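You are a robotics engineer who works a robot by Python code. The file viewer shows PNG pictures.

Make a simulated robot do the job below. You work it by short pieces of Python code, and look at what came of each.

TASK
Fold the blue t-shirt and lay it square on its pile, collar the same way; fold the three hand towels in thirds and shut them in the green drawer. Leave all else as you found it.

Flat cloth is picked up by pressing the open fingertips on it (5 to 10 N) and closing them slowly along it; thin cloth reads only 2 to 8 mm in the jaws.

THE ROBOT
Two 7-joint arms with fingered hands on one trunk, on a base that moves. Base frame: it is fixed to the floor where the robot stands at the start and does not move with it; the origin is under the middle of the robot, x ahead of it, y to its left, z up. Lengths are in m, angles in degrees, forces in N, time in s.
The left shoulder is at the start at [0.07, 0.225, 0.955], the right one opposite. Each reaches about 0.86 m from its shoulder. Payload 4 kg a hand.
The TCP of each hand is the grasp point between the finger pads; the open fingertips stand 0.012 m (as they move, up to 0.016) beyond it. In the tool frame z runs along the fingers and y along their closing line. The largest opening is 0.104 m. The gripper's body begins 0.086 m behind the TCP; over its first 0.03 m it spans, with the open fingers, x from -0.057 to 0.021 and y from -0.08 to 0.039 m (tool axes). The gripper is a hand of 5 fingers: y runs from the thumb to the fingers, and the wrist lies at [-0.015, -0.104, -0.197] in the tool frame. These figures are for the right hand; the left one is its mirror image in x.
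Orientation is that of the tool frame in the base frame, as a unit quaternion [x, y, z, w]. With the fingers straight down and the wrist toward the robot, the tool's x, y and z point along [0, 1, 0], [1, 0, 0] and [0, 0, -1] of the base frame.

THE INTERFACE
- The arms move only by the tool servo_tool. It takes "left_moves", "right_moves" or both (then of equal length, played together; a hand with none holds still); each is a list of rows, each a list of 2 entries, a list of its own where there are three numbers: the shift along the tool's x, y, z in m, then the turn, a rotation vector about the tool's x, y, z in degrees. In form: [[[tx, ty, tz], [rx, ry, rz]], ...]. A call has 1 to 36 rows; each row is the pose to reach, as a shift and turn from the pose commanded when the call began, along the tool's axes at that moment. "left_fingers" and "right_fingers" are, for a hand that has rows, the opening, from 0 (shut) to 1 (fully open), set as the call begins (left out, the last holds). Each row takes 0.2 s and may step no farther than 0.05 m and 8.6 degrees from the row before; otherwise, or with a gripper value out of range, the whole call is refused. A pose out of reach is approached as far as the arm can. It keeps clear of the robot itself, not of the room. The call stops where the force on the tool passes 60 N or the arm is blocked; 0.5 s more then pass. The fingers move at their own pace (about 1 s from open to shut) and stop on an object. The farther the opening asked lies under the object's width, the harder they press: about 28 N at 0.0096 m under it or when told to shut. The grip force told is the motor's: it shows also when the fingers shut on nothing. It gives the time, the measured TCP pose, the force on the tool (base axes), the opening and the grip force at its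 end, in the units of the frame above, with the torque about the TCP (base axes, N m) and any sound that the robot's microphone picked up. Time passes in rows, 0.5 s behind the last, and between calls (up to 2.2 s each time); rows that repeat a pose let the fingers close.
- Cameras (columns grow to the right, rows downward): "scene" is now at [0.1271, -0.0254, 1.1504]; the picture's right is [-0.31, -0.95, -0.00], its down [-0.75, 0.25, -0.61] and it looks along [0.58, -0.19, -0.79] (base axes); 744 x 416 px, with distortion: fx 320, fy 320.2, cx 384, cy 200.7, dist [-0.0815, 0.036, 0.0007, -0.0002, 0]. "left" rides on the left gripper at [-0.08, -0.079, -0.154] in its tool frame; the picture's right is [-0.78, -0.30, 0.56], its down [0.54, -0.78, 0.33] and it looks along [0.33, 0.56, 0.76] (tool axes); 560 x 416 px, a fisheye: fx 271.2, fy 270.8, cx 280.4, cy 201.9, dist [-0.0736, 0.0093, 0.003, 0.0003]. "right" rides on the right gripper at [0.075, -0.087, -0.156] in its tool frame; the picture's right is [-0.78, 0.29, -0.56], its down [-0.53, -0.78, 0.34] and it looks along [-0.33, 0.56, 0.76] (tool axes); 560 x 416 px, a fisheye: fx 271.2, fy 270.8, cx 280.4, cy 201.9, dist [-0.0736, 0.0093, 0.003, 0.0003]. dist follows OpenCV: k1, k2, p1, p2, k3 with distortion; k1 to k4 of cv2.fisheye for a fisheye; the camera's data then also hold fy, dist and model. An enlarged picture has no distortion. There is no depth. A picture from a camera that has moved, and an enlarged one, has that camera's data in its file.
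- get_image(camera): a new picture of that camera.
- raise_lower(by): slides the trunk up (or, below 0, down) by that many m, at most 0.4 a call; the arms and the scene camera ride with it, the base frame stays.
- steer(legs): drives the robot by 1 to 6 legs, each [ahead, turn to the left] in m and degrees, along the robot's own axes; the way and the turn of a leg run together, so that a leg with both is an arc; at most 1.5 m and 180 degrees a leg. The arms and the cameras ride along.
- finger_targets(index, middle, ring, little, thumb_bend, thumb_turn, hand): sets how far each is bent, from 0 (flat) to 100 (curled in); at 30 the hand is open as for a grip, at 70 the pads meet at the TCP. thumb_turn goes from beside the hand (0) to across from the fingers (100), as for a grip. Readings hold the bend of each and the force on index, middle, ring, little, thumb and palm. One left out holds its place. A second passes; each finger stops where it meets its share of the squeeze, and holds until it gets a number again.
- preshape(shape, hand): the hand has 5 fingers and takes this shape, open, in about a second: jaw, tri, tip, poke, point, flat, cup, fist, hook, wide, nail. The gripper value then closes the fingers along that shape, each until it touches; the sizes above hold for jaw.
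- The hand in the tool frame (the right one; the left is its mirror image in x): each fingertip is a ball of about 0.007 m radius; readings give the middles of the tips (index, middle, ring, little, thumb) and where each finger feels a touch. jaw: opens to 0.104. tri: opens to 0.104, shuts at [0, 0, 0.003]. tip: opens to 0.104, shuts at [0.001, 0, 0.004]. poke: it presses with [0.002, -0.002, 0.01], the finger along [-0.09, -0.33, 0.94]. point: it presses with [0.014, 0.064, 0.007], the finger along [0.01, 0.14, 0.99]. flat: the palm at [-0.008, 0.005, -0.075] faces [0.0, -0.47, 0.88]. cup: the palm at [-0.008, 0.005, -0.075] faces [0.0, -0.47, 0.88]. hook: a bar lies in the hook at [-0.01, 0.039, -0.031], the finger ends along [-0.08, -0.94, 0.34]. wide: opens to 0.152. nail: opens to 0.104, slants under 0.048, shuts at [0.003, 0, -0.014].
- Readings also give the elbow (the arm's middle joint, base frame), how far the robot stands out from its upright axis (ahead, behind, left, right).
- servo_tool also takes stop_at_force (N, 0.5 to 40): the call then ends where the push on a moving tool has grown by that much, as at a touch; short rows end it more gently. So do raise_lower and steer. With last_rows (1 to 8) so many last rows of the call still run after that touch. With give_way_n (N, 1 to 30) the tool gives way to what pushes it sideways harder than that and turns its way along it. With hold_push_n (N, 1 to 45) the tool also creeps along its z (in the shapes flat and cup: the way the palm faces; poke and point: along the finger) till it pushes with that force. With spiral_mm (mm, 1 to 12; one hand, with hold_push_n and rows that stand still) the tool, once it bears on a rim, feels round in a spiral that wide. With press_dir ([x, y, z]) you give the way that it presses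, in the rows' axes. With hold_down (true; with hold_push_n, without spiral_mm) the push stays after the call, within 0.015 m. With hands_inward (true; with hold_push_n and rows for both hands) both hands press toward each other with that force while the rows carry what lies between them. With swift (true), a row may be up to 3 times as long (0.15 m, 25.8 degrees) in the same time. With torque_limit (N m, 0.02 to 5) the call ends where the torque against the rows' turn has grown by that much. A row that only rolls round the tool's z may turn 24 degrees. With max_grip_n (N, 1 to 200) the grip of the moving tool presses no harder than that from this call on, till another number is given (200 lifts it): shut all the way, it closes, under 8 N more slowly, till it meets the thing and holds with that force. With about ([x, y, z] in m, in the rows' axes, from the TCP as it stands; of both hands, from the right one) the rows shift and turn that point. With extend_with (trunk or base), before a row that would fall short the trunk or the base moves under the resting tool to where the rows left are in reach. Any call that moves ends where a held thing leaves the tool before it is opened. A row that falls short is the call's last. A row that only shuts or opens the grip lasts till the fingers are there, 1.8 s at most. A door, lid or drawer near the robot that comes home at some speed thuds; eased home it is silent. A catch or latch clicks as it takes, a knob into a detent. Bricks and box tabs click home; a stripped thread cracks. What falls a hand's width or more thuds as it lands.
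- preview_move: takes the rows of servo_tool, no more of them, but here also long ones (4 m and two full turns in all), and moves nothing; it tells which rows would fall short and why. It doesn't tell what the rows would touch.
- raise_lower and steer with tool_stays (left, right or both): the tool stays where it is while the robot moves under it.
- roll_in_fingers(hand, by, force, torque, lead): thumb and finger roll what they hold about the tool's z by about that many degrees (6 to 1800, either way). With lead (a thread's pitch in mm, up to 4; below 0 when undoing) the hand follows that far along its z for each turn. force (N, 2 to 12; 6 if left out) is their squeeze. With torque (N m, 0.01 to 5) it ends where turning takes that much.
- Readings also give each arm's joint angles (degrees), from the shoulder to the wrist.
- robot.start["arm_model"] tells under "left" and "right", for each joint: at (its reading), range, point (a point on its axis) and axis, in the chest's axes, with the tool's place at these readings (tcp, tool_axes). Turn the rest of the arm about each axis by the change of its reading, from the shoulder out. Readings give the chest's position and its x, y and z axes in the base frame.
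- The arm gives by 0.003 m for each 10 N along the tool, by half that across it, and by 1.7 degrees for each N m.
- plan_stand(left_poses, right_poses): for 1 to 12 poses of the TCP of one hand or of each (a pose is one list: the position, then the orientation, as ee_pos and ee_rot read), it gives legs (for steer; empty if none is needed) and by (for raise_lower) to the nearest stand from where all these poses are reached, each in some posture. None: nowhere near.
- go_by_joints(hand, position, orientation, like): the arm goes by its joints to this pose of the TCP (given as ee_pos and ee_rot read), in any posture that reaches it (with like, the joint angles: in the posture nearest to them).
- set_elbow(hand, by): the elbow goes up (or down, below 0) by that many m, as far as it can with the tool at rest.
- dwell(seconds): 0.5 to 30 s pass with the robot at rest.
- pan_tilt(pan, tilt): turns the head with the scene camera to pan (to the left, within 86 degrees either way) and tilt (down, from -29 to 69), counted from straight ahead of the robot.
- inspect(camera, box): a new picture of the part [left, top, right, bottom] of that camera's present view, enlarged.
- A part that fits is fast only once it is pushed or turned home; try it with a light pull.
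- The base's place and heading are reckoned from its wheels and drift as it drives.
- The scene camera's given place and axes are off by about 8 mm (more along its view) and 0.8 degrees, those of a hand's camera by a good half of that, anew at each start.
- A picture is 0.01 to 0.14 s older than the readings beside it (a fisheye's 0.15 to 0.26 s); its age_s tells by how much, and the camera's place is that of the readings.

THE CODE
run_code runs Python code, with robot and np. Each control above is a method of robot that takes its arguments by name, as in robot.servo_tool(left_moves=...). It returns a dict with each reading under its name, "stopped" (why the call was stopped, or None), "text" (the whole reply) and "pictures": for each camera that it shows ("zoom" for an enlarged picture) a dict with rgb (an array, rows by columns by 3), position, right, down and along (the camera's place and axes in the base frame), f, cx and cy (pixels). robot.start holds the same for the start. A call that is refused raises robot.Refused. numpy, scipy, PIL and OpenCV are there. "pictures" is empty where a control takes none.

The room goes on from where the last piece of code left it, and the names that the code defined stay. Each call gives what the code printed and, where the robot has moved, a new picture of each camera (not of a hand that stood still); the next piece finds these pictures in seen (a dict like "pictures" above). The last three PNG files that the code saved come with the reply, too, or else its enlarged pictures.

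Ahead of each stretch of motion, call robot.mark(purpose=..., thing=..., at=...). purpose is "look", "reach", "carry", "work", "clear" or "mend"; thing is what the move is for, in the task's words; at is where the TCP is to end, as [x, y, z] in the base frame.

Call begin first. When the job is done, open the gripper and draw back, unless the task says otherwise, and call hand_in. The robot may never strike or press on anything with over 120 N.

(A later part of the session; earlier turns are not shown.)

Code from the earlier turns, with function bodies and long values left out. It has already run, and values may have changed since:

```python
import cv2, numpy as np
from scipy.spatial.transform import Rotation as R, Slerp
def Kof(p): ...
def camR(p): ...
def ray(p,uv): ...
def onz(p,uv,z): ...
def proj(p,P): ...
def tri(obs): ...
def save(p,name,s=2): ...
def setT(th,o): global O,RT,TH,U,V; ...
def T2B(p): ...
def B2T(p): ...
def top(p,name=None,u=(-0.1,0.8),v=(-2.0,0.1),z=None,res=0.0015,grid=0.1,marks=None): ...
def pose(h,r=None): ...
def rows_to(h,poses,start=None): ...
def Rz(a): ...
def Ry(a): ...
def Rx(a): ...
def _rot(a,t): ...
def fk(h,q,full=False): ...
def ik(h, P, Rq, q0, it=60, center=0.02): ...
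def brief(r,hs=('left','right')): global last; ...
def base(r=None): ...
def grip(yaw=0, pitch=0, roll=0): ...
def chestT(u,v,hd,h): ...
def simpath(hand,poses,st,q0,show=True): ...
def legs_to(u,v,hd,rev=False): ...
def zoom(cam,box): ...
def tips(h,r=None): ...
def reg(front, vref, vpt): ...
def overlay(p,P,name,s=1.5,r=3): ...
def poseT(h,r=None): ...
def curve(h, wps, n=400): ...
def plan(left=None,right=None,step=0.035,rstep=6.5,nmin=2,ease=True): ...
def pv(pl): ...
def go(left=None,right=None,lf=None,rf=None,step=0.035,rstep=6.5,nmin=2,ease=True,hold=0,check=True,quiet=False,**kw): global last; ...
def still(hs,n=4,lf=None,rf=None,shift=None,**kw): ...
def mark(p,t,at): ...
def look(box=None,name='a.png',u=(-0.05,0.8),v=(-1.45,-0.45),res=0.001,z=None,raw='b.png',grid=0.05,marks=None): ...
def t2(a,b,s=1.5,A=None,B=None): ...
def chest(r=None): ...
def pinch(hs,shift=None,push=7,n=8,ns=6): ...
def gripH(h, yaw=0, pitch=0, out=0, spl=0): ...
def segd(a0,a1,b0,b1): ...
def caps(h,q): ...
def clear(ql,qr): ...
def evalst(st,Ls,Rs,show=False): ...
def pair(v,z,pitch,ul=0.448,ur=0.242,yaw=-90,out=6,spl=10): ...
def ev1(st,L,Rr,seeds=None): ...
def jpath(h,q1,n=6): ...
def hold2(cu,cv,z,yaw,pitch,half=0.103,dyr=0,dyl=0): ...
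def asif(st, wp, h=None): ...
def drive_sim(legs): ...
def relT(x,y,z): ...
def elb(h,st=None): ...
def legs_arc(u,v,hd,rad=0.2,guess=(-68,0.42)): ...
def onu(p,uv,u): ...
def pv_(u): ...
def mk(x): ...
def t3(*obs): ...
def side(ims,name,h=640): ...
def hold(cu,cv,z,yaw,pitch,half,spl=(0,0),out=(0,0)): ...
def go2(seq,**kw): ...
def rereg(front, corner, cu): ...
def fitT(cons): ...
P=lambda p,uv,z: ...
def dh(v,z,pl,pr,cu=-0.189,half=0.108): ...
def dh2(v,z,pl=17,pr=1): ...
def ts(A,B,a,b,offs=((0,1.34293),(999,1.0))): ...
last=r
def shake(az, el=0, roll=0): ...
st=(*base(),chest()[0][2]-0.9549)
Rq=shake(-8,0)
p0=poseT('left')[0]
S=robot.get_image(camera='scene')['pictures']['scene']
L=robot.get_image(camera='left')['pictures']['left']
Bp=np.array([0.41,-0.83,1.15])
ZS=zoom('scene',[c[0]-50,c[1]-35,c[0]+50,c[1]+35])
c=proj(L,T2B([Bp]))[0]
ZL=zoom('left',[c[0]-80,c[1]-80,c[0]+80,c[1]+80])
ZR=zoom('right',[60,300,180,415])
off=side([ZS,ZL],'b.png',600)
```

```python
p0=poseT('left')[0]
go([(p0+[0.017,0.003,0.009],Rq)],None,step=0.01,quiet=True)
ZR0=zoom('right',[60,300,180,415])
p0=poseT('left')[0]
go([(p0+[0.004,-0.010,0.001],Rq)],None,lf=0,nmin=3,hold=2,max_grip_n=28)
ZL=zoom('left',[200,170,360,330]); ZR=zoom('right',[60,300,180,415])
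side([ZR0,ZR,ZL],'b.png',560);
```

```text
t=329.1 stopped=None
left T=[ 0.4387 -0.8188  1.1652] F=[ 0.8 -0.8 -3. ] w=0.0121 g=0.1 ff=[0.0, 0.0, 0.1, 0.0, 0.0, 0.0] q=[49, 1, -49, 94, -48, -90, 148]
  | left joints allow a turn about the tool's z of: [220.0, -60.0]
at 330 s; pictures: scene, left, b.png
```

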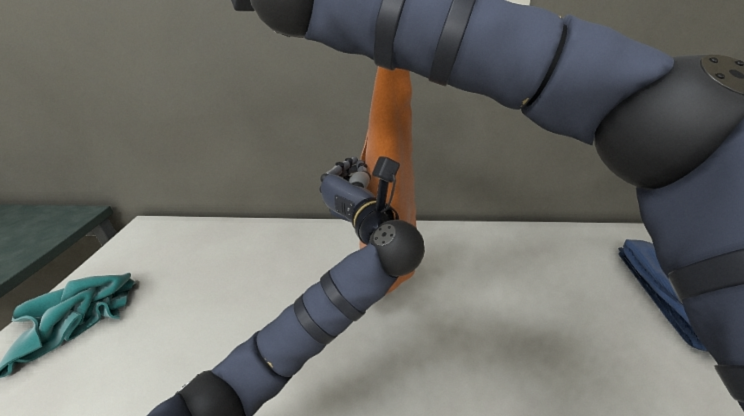

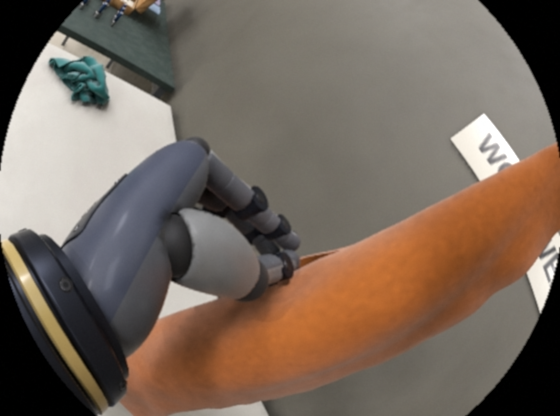

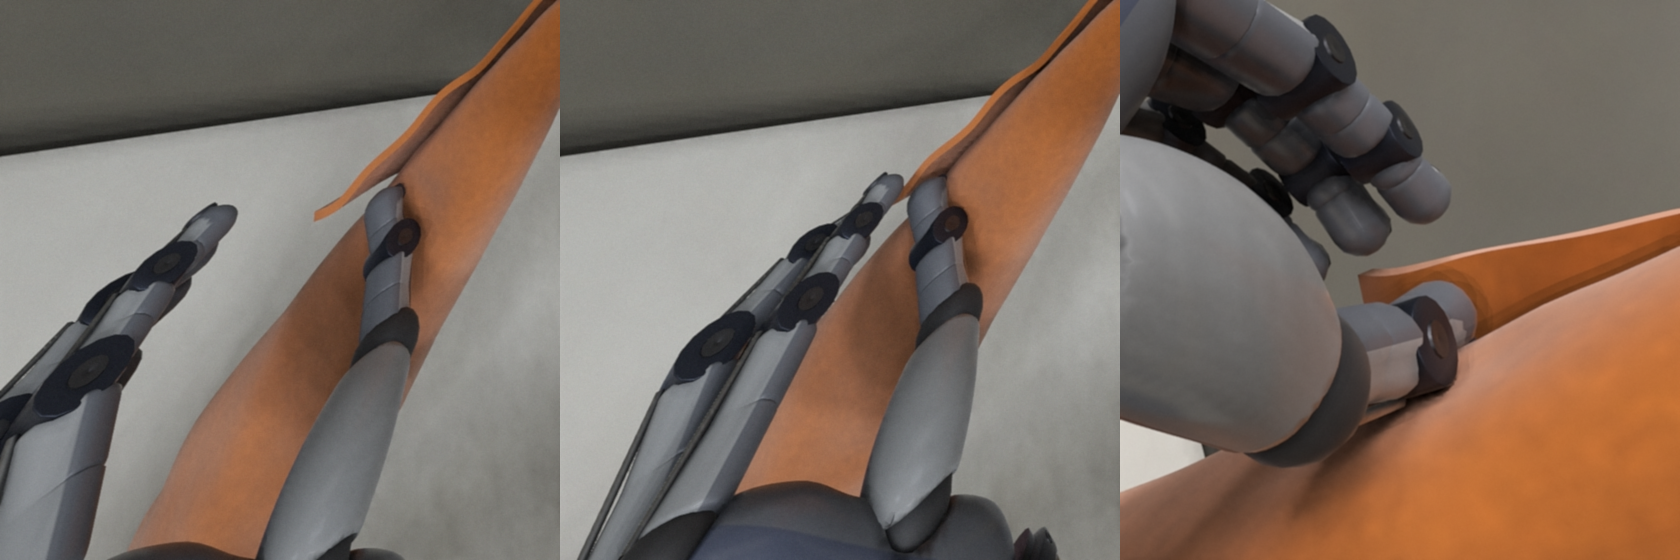

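```python
ZL=zoom('left',[230,190,360,320]); ZR=zoom('right',[90,310,170,390])
S=robot.get_image(camera='scene')['pictures']['scene'];c=proj(S,tips('left')[4:])[0]; ZS=zoom('scene',[c[0]-35,c[1]-25,c[0]+35,c[1]+25])
side([ZR,ZL],'b.png',700); save(ZS,'a.png',1.4)
```

```text
at 333 s; pictures: b.png, a.png
```

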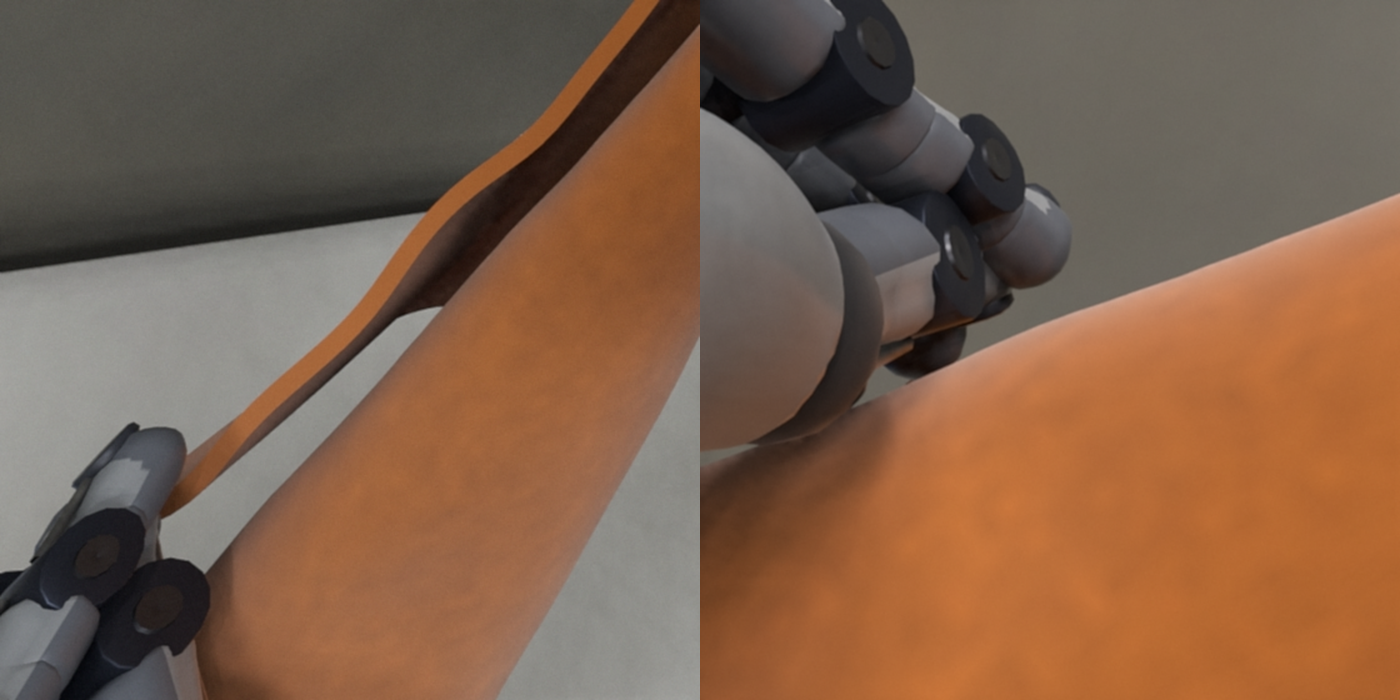

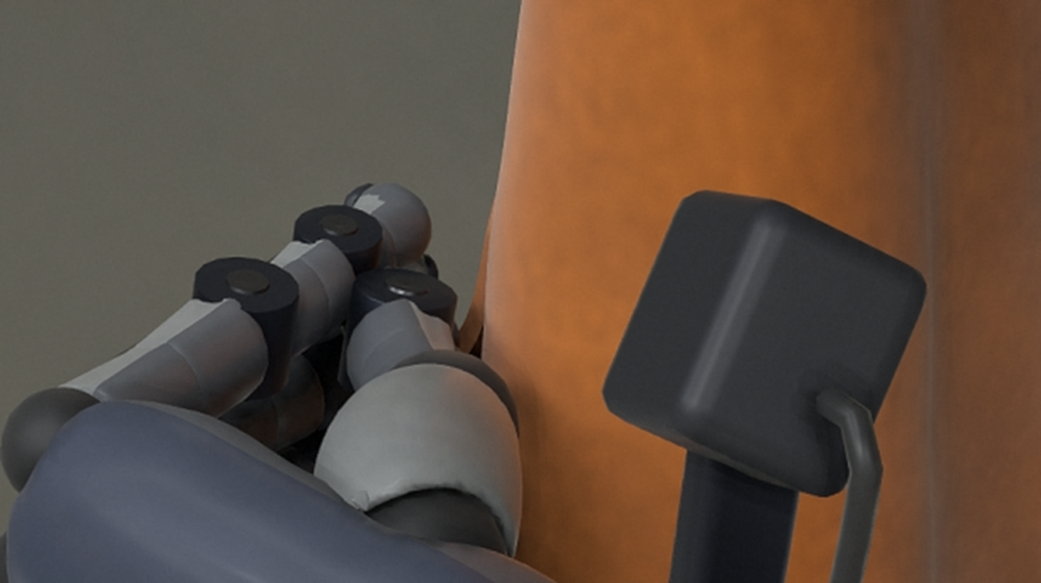

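```python
Rq=shake(-25,0)
mark('mend','orange hand towel',[0.43,-0.795,1.118])
go([([0.428,-0.788,1.14],shake(-18,0)),([0.43,-0.793,1.116],Rq)],None,lf=0.5,step=0.015)
def three(Bp,name='b.png'):
    global ZS,ZL,ZR,off
    S=robot.get_image(camera='scene')['pictures']['scene']; L=robot.get_image(camera='left')['pictures']['left']; Rr=robot.get_image(camera='right')['pictures']['right']
    c=proj(S,T2B([Bp]))[0]; ZS=zoom('scene',[c[0]-50,c[1]-35,c[0]+50,c[1]+35])
    c=proj(L,T2B([Bp]))[0]; ZL=zoom('left',[c[0]-80,c[1]-80,c[0]+80,c[1]+80])
    c=proj(Rr,T2B([Bp]))[0]; c=np.clip(c,56,[503,359]); ZR=zoom('right',[c[0]-55,c[1]-55,c[0]+55,c[1]+55])
    off=side([ZS,ZL,ZR],name,510); print(off)
def tB(s,l,r):
    return t3(*[(p,(x[0]-o[0],x[1]),o[1]) for p,x,o in zip((ZS,ZL,ZR),(s,l,r),off) if x is not None])
three([0.405,-0.83,1.14]); print(B2T(tips('left')).round(3))
```

```text
t=335.2 stopped=None
left T=[ 0.4298 -0.7937  1.1157] F=[-1.4 -2.  -3.2] w=0.0516 g=0.0 ff=[0.0, 0.0, 0.0, 0.0, 0.0, 0.0] q=[40, 16, -48, 106, -36, -72, 151]
  | left joints allow a turn about the tool's z of: [250.0, -100.0]
[(0, 1.223021582733813), (909, 0.9107142857142857), (1419, 0.9107142857142857)]
[[ 0.447 -0.764  1.122]
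 [ 0.447 -0.766  1.105]
 [ 0.443 -0.764  1.089]
 [ 0.433 -0.757  1.073]
 [ 0.418 -0.825  1.116]]
at 337 s; pictures: scene, left, b.png
```

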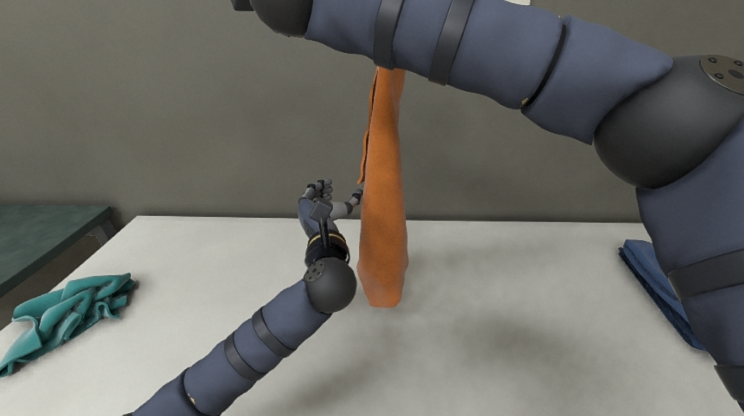

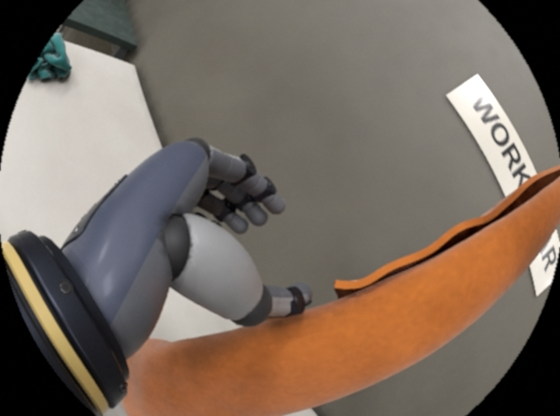

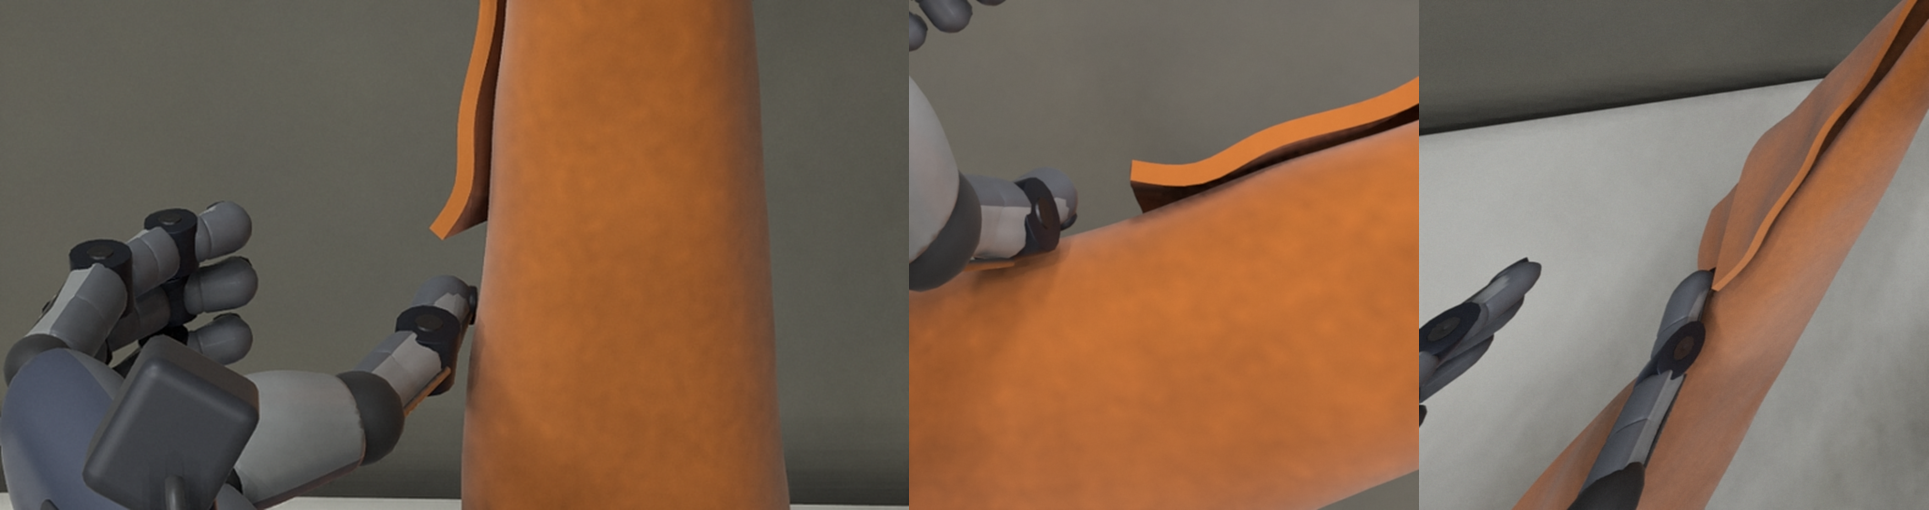

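```python
print(tB((437,234),(1132,170),(1716,286)),tB((443,303),(1050,197),(1695,293)))
p0=poseT('left')[0]; Rq=shake(-18,0)
go([(p0+[-0.006,-0.036,0.006],Rq)],None,step=0.012)
three([0.405,-0.85,1.14]); print(B2T(tips('left')).round(3))
```

```text
(array([ 0.4017, -0.8262,  1.1483]), [0.0021, 0.0022, 0.003]) (array([ 0.4119, -0.8256,  1.1221]), [0.0021, 0.0028, 0.0038])
t=338.6 stopped=None
left T=[ 0.4242 -0.8297  1.1216] F=[ 0.1 -2.7 -3.2] w=0.0516 g=0.1 ff=[0.0, 0.1, 0.0, 0.0, 0.0, 0.1] q=[42, 7, -50, 100, -44, -81, 150]
  | left joints allow a turn about the tool's z of: [360.0, -70.0]
[(0, 1.223021582733813), (909, 0.9107142857142857), (1419, 0.9107142857142857)]
[[ 0.438 -0.799  1.128]
 [ 0.438 -0.8    1.111]
 [ 0.434 -0.798  1.095]
 [ 0.423 -0.793  1.079]
 [ 0.416 -0.862  1.122]]
at 340 s; pictures: scene, left, b.png
```

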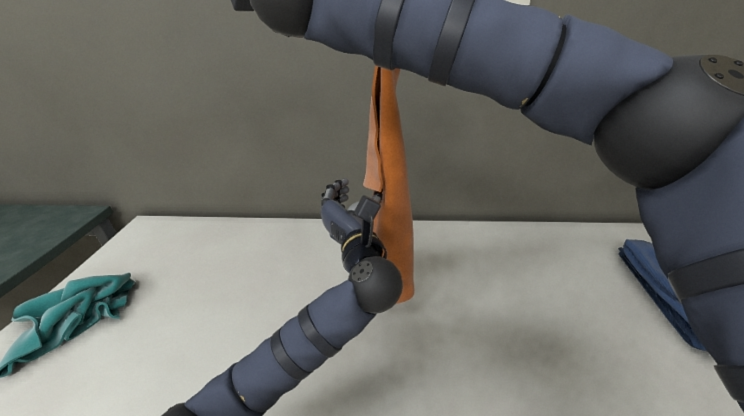

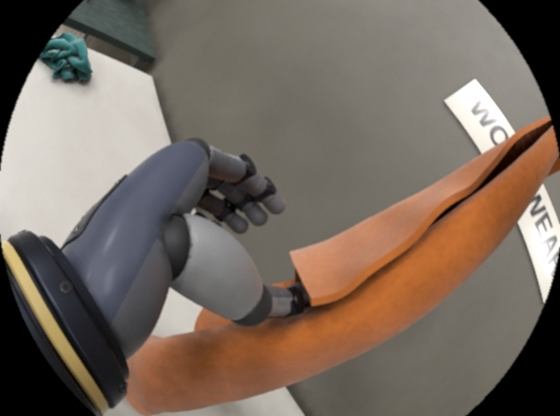

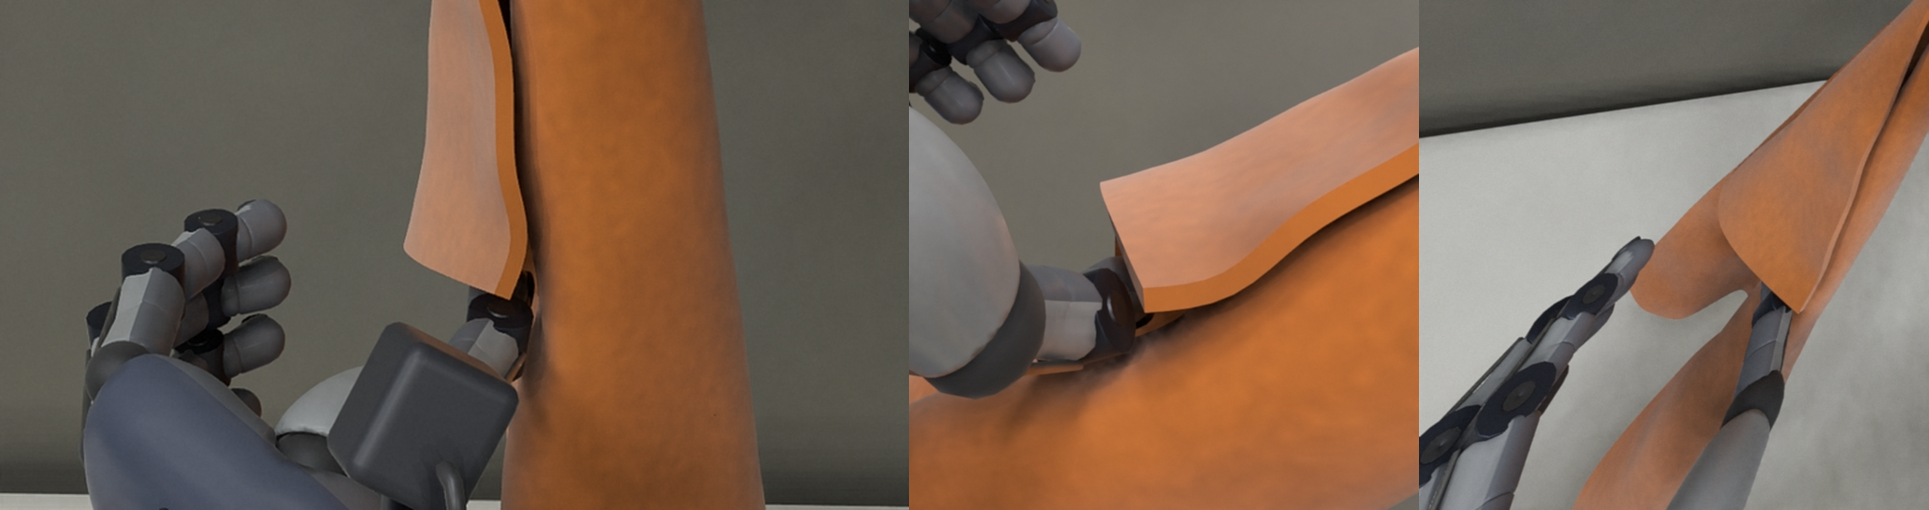

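```python
print('B',tB((506,295),(1143,298),(1800,308)))
print('bend',tB((405,250),(1101,185),(1720,215)))
print('mid',tB((450,273),(1122,240),(1752,268)))
print('index',tB((260,227),(1053,45),(1632,258)))
three([0.405,-0.85,1.14])
```

```text
B (array([ 0.3779, -0.864 ,  1.1457]), [0.0013, 0.0023, 0.0019])
bend (array([ 0.4454, -0.8351,  1.1183]), [0.0016, 0.0014, 0.0013])
mid (array([ 0.4088, -0.8498,  1.1325]), [0.0022, 0.0024, 0.0007])
index (array([ 0.4328, -0.7985,  1.1318]), [0.0016, 0.0031, 0.0031])
[(0, 1.223021582733813), (909, 0.9107142857142857), (1419, 0.9107142857142857)]
at 343 s; pictures: b.png
```

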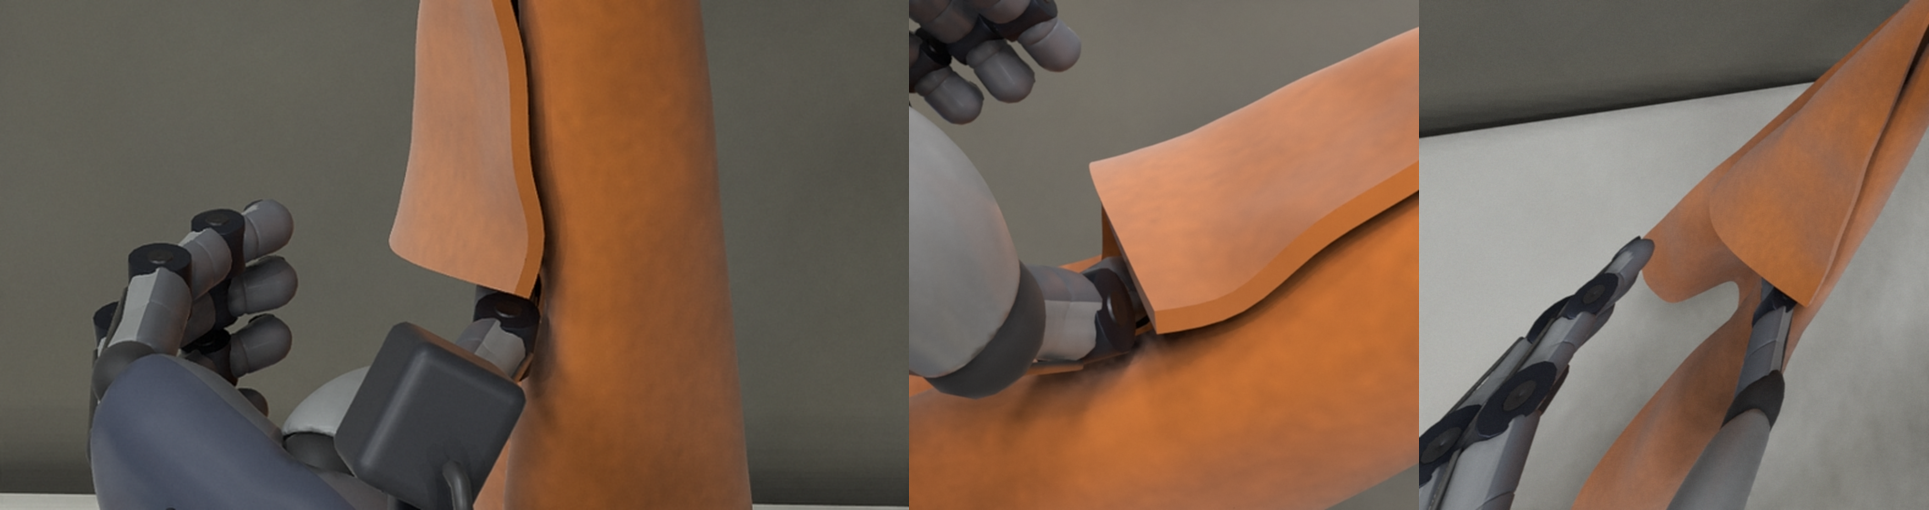

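```python
p0=poseT('left')[0]; Rq=shake(-10,0)
go([(p0+[-0.007,0.002,0.015],shake(-14,0)),(p0+[-0.014,0.006,0.031],Rq)],None,step=0.01)
three([0.405,-0.85,1.15]); print(B2T(tips('left')).round(3))
```

```text
t=344.0 stopped=None
left T=[ 0.4098 -0.8235  1.1526] F=[ 0.  -1.8 -2.8] w=0.0516 g=0.1 ff=[0.0, 0.0, 0.1, 0.0, 0.1, 0.1] q=[45, 2, -50, 100, -49, -91, 146]
  | left joints allow a turn about the tool's z of: [230.0, -50.0]
[(0, 1.223021582733813), (909, 0.9107142857142857), (1419, 0.9107142857142857)]
[[ 0.419 -0.791  1.159]
 [ 0.419 -0.792  1.142]
 [ 0.415 -0.791  1.126]
 [ 0.404 -0.787  1.11 ]
 [ 0.406 -0.857  1.153]]
at 346 s; pictures: scene, left, b.png
```

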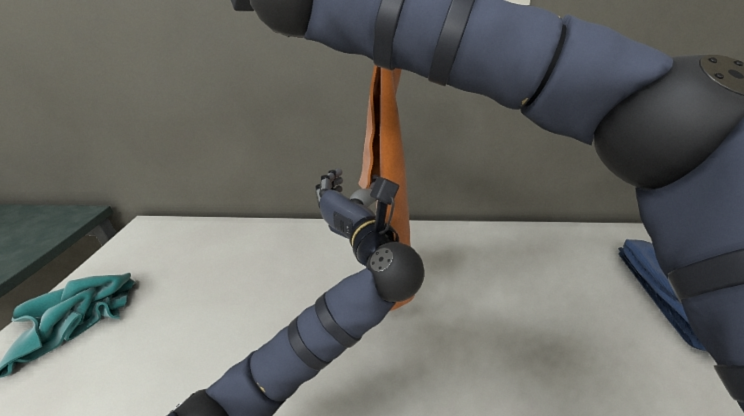

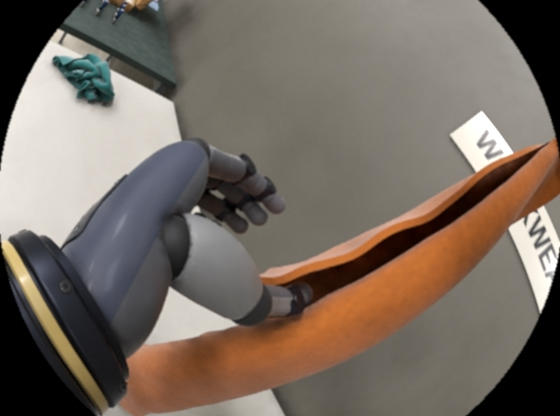

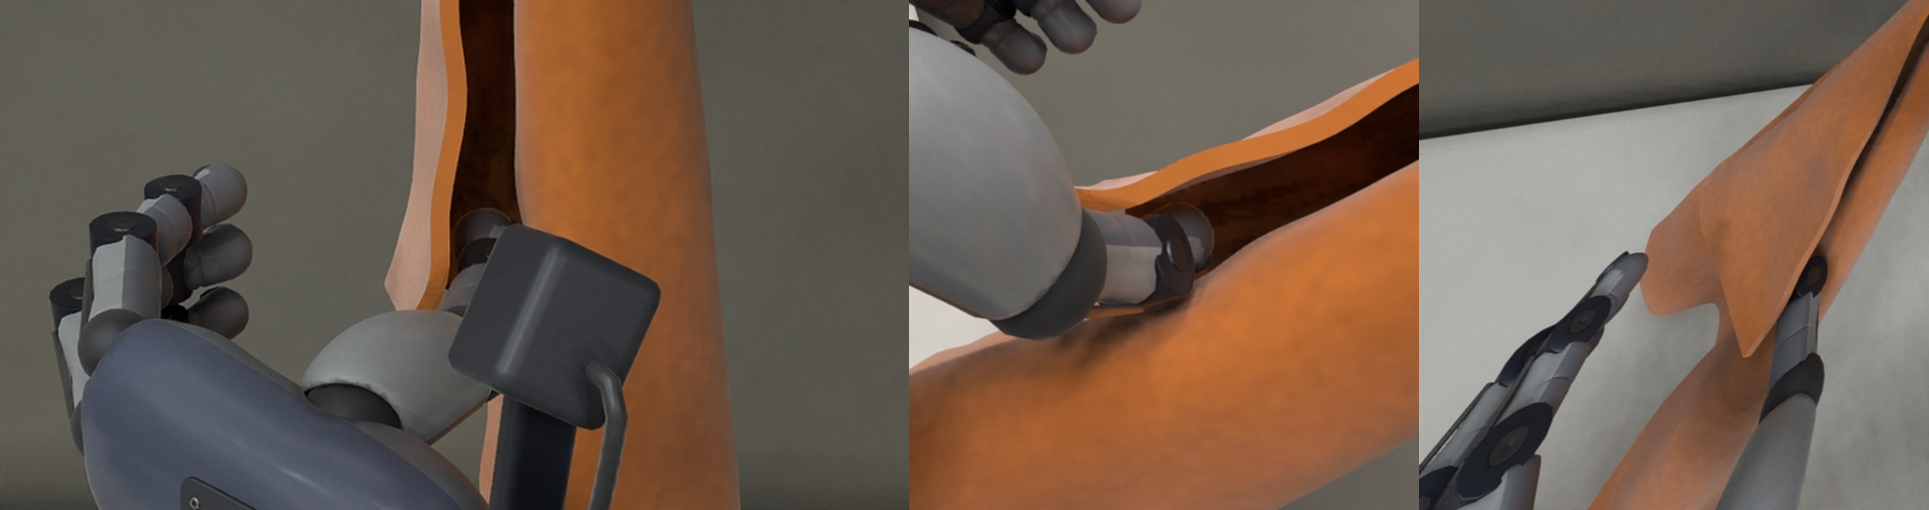

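```python
p0=poseT('left')[0]
mark('reach','orange hand towel',p0+[-0.011,-0.014,-0.002])
go([(p0+[-0.011,-0.014,-0.002],Rq)],None,lf=0,nmin=5,hold=3)
three([0.40,-0.84,1.15]); print(B2T(tips('left')).round(3))
```

```text
t=348.3 stopped=None
left T=[ 0.3995 -0.8375  1.1507] F=[ 0.7 -1.6 -3.4] w=0.0000 g=0.1 ff=[0.0, 0.1, 0.0, 0.0, 0.0, 0.1] q=[44, 0, -51, 100, -51, -92, 147]
  | left joints allow a turn about the tool's z of: [230.0, -40.0]
[(0, 1.223021582733813), (909, 0.9107142857142857), (1419, 0.9107142857142857)]
[[ 0.405 -0.832  1.157]
 [ 0.404 -0.833  1.14 ]
 [ 0.401 -0.83   1.124]
 [ 0.389 -0.829  1.108]
 [ 0.401 -0.849  1.151]]
at 350 s; pictures: scene, left, b.png
```

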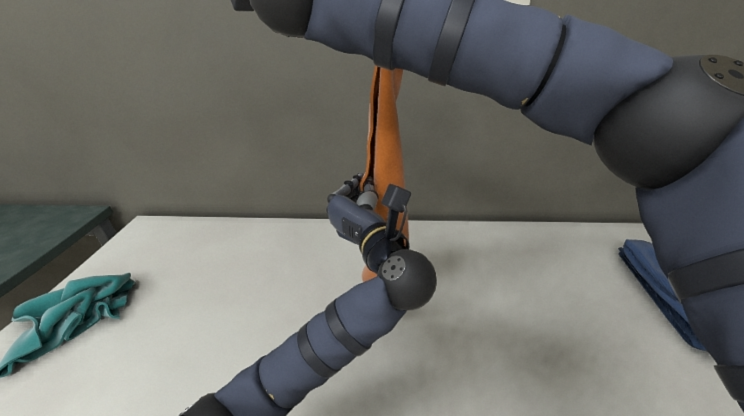

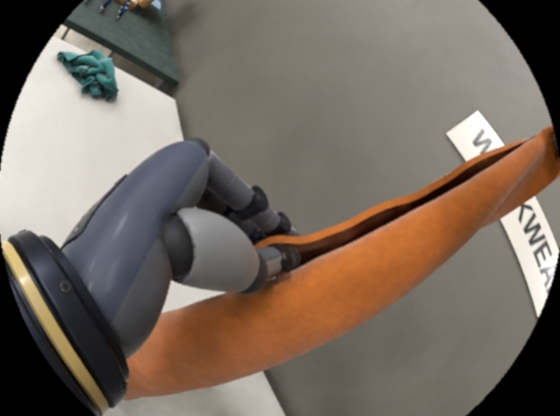

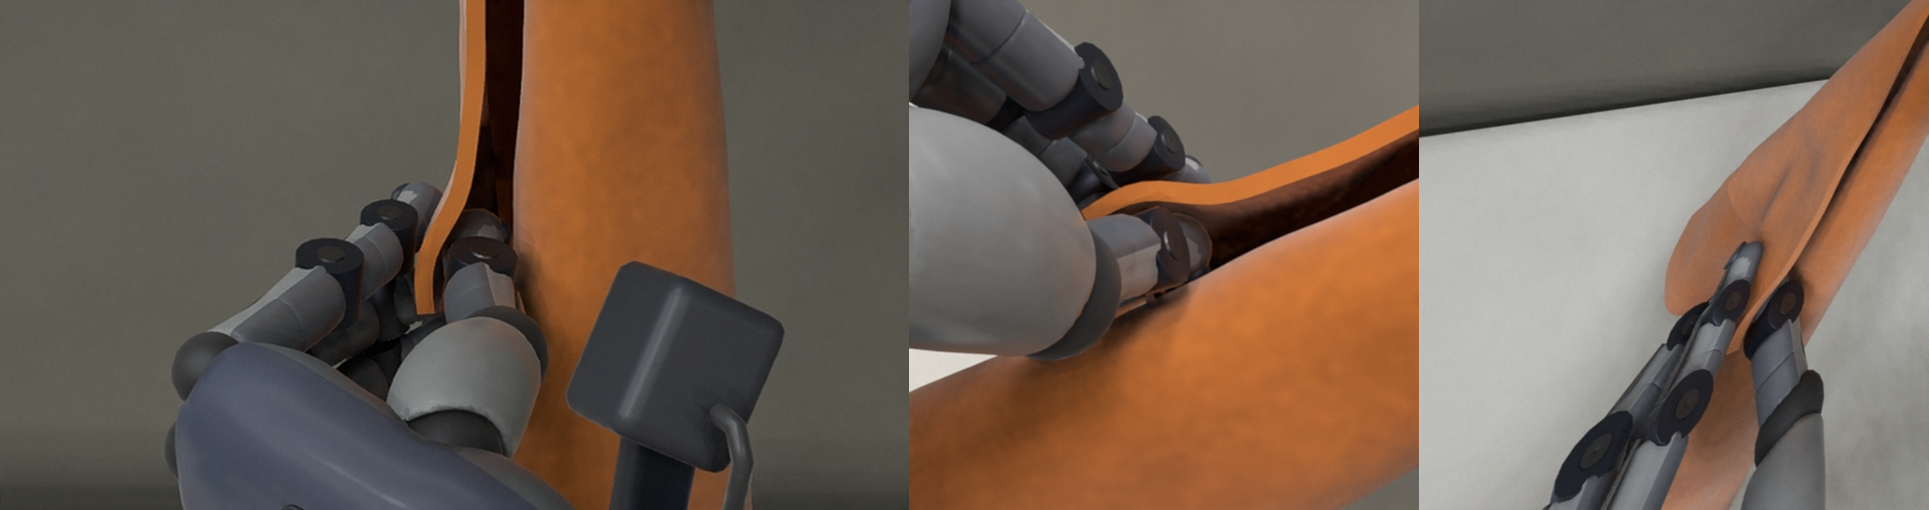

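```python
CV=-0.89
pL,qL=poseT('left');pR,qR=poseT('right')
endL,endR=hold(0.44,CV,1.35,0,45,0.124)
seqL=[];seqR=[]
d0=(pL-pR); d1=np.array(endL[0])-np.array(endR[0]); n0=np.linalg.norm(d0)
ax=np.cross(d0,d1); ang=np.arctan2(np.linalg.norm(ax),d0@d1); ax/=np.linalg.norm(ax)
for s in (0.2,0.4,0.6,0.8,1.0):
    d=R.from_rotvec(ax*ang*s).apply(d0)/n0*(n0+(0.248-n0)*s-0.012*np.sin(np.pi*s))
    a=pR+(np.array(endR[0])-pR)*[s,s,s**2]
    seqR.append((a,Slerp([0,1],R.concatenate([qR,endR[1]]))(s))); seqL.append((a+d,Slerp([0,1],R.concatenate([qL,endL[1]]))(s**1.3)))
pl=plan(seqL,seqR,0.035,7)
o=simpath('left',[(B2T(p),q) for p,q in pl['left']],st,last['left_joint angles'],show=False)
o2=simpath('right',[(B2T(p),q) for p,q in pl['right']],st,last['right_joint angles'],show=False)
for a,b,x,y in zip(o,o2,pl['left'],pl['right']):
    cl=x[0]+x[1].apply([-0.08,-0.079,-0.154]); cr=y[0]+y[1].apply([0.075,-0.087,-0.156])
    print(a[0].round(),b[0].round(),round(max(a[1],b[1]),3),np.round(clear(a[0],b[0]),3),'gap %.3f cams %.3f'%(np.linalg.norm(x[0]-y[0]),np.linalg.norm(cl-cr)))
print(pv(pl))
```

```text
[ 36.  -5. -40. 103. -57. -81. 135.] [ 123.    3.  -93.   74.   34. -100.   82.] 0.0 [0.112 0.205] gap 0.242 cams 0.230
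[ 37.  -2. -38. 107. -52. -80. 125.] [126.   7. -97.  78.  39. -95.  85.] 0.0 [0.106 0.208] gap 0.240 cams 0.197
[ 39.   1. -36. 109. -47. -79. 117.] [126.  11. -97.  82.  39. -93.  84.] 0.0 [0.095 0.212] gap 0.238 cams 0.172
[ 42.   4. -35. 111. -41. -79. 108.] [126.  14. -97.  84.  39. -90.  84.] 0.0 [0.085 0.216] gap 0.236 cams 0.152
[ 45.   7. -34. 112. -35. -79. 101.] [126.  16. -96.  86.  39. -88.  83.] 0.0 [0.079 0.22 ] gap 0.235 cams 0.133
[ 48.   9. -33. 113. -29. -79.  93.] [125.  19. -96.  88.  39. -86.  82.] 0.0 [0.069 0.225] gap 0.235 cams 0.117
[ 51.  11. -33. 113. -24. -80.  86.] [124.  21. -95.  90.  39. -84.  81.] 0.0 [0.055 0.23 ] gap 0.236 cams 0.104
[ 55.  13. -33. 112. -18. -81.  79.] [123.  24. -93.  92.  38. -83.  79.] 0.0 [0.043 0.236] gap 0.236 cams 0.093
[ 59.  15. -33. 111. -12. -81.  72.] [121.  26. -91.  93.  37. -81.  78.] 0.0 [0.034 0.242] gap 0.237 cams 0.084
[ 63.  16. -33. 109.  -6. -82.  66.] [120.  28. -90.  94.  37. -79.  76.] 0.0 [0.027 0.247] gap 0.239 cams 0.079
[ 67.  17. -34. 107.  -1. -83.  60.] [119.  31. -89.  95.  37. -77.  75.] 0.0 [0.025 0.253] gap 0.241 cams 0.078
[ 71.  18. -35. 105.   4. -83.  53.] [117.  33. -87.  96.  37. -75.  73.] 0.0 [0.025 0.259] gap 0.243 cams 0.080
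[ 76.  18. -36. 101.   9. -84.  47.] [116.  35. -86.  97.  37. -73.  72.] 0.0 [0.028 0.264] gap 0.245 cams 0.084
[ 82.  20. -40.  98.  15. -84.  43.] [115.  36. -85.  98.  38. -71.  70.] 0.0 [0.033 0.27 ] gap 0.247 cams 0.090
[ 86.  22. -44.  96.  19. -83.  43.] [114.  37. -85.  98.  38. -70.  69.] 0.0 [0.036 0.273] gap 0.248 cams 0.093
['every row is in reach']
at 351 s; pictures: scene
```

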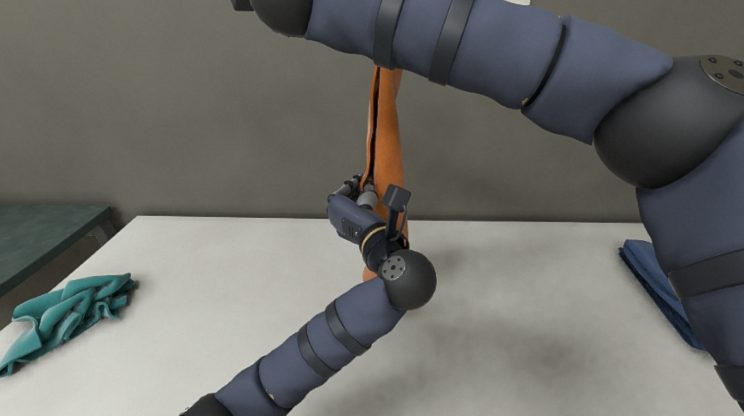

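```python
seqR=[(a,Slerp([0,1],R.concatenate([qR,endR[1]]))(min(1,s*1.4))) for (a,_),s in zip(seqR,(0.2,0.4,0.6,0.8,1.0))]
mark('work','orange hand towel',endL[0])
go(seqL,seqR,lf=0,rf=0,step=0.035,rstep=7)
S=robot.get_image(camera='scene')['pictures']['scene']; save(S,'a.png',1.8)
```

```text
t=354.1 stopped=None
left T=[ 0.4404 -0.7661  1.3501] F=[-0.2  0.5 -1.2] w=0.0000 g=27.9 ff=[0.1, 0.0, 0.0, 0.0, 0.1, 0.0] q=[90, 25, -51, 96, 23, -81, 48]
right T=[ 0.4394 -1.0136  1.35  ] F=[-1.2  0.2 -0.1] w=0.0000 g=28.7 ff=[0.0, 0.0, 0.0, 0.0, 0.0, 0.1] q=[106, 37, -74, 99, 34, -74, 64]
  | left joints allow a turn about the tool's z of: [140.0, -60.0] | right joints allow a turn about the tool's z of: [150.0, -150.0]
at 355 s; pictures: scene, right, left, a.png
```

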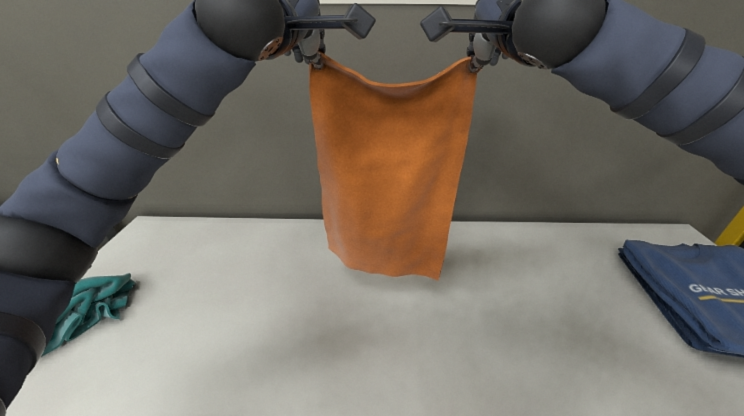

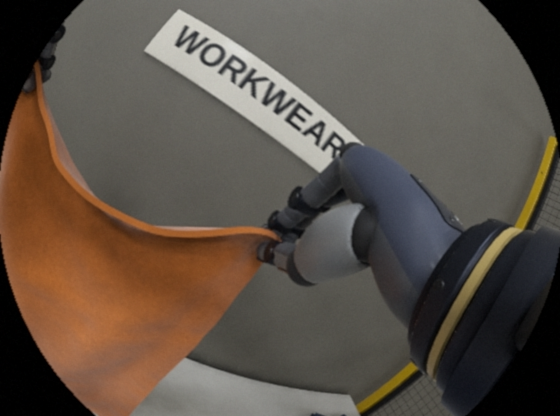

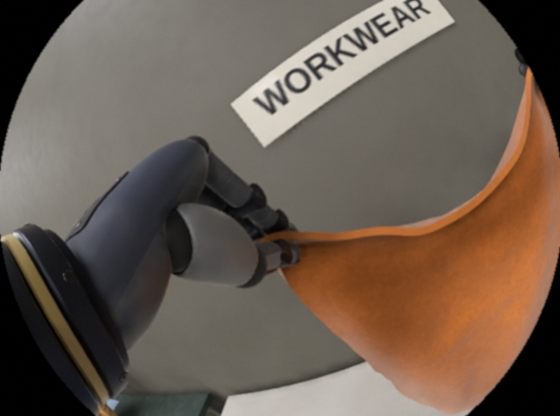

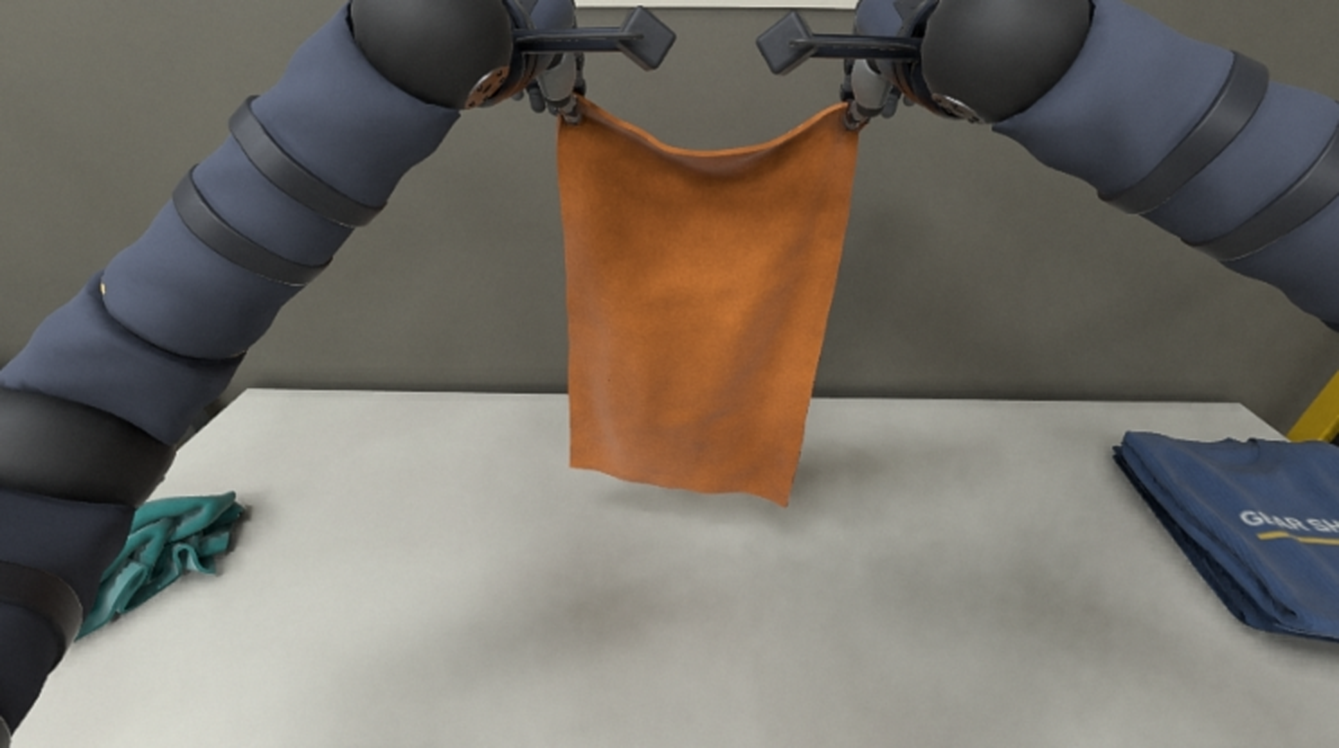

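```python
H=0.132
mark('work','orange hand towel',[0.105,CV+H,0.885])
seq=[hold(0.49,CV,1.33,0,47,.129),hold(0.545,CV,1.28,0,48,H),hold(0.50,CV,1.215,0,42,H),hold(0.40,CV,1.13,0,28,H),hold(0.29,CV,1.035,0,10,H),hold(0.19,CV,0.95,0,-8,H),hold(0.105,CV,0.885,0,-24,H)]
go2(seq,step=0.03)
last=robot.pan_tilt(pan=0,tilt=54)
S,Z=look(u=(-0.03,0.65),v=(-1.2,-0.6),res=0.0008)
```

```text
t=360.6 stopped=None
left T=[ 0.1041 -0.7583  0.8853] F=[ 0.8  0.4 -2.9] w=0.0000 g=27.9 ff=[0.0, 0.1, 0.0, 0.1, 0.1, 0.0] q=[45, 41, -65, 133, 48, -103, 76]
right T=[ 0.1037 -1.0215  0.8855] F=[ 1.3 -3.3  0.9] w=0.0000 g=27.7 ff=[0.0, 0.1, 0.0, 0.0, 0.1, 0.0] q=[69, 50, -91, 136, 56, -87, 88]
  | left joints allow a turn about the tool's z of: [240.0, -90.0] | right joints allow a turn about the tool's z of: [90.0, -250.0]
at 362 s; pictures: scene, right, left, a.png, b.png
```

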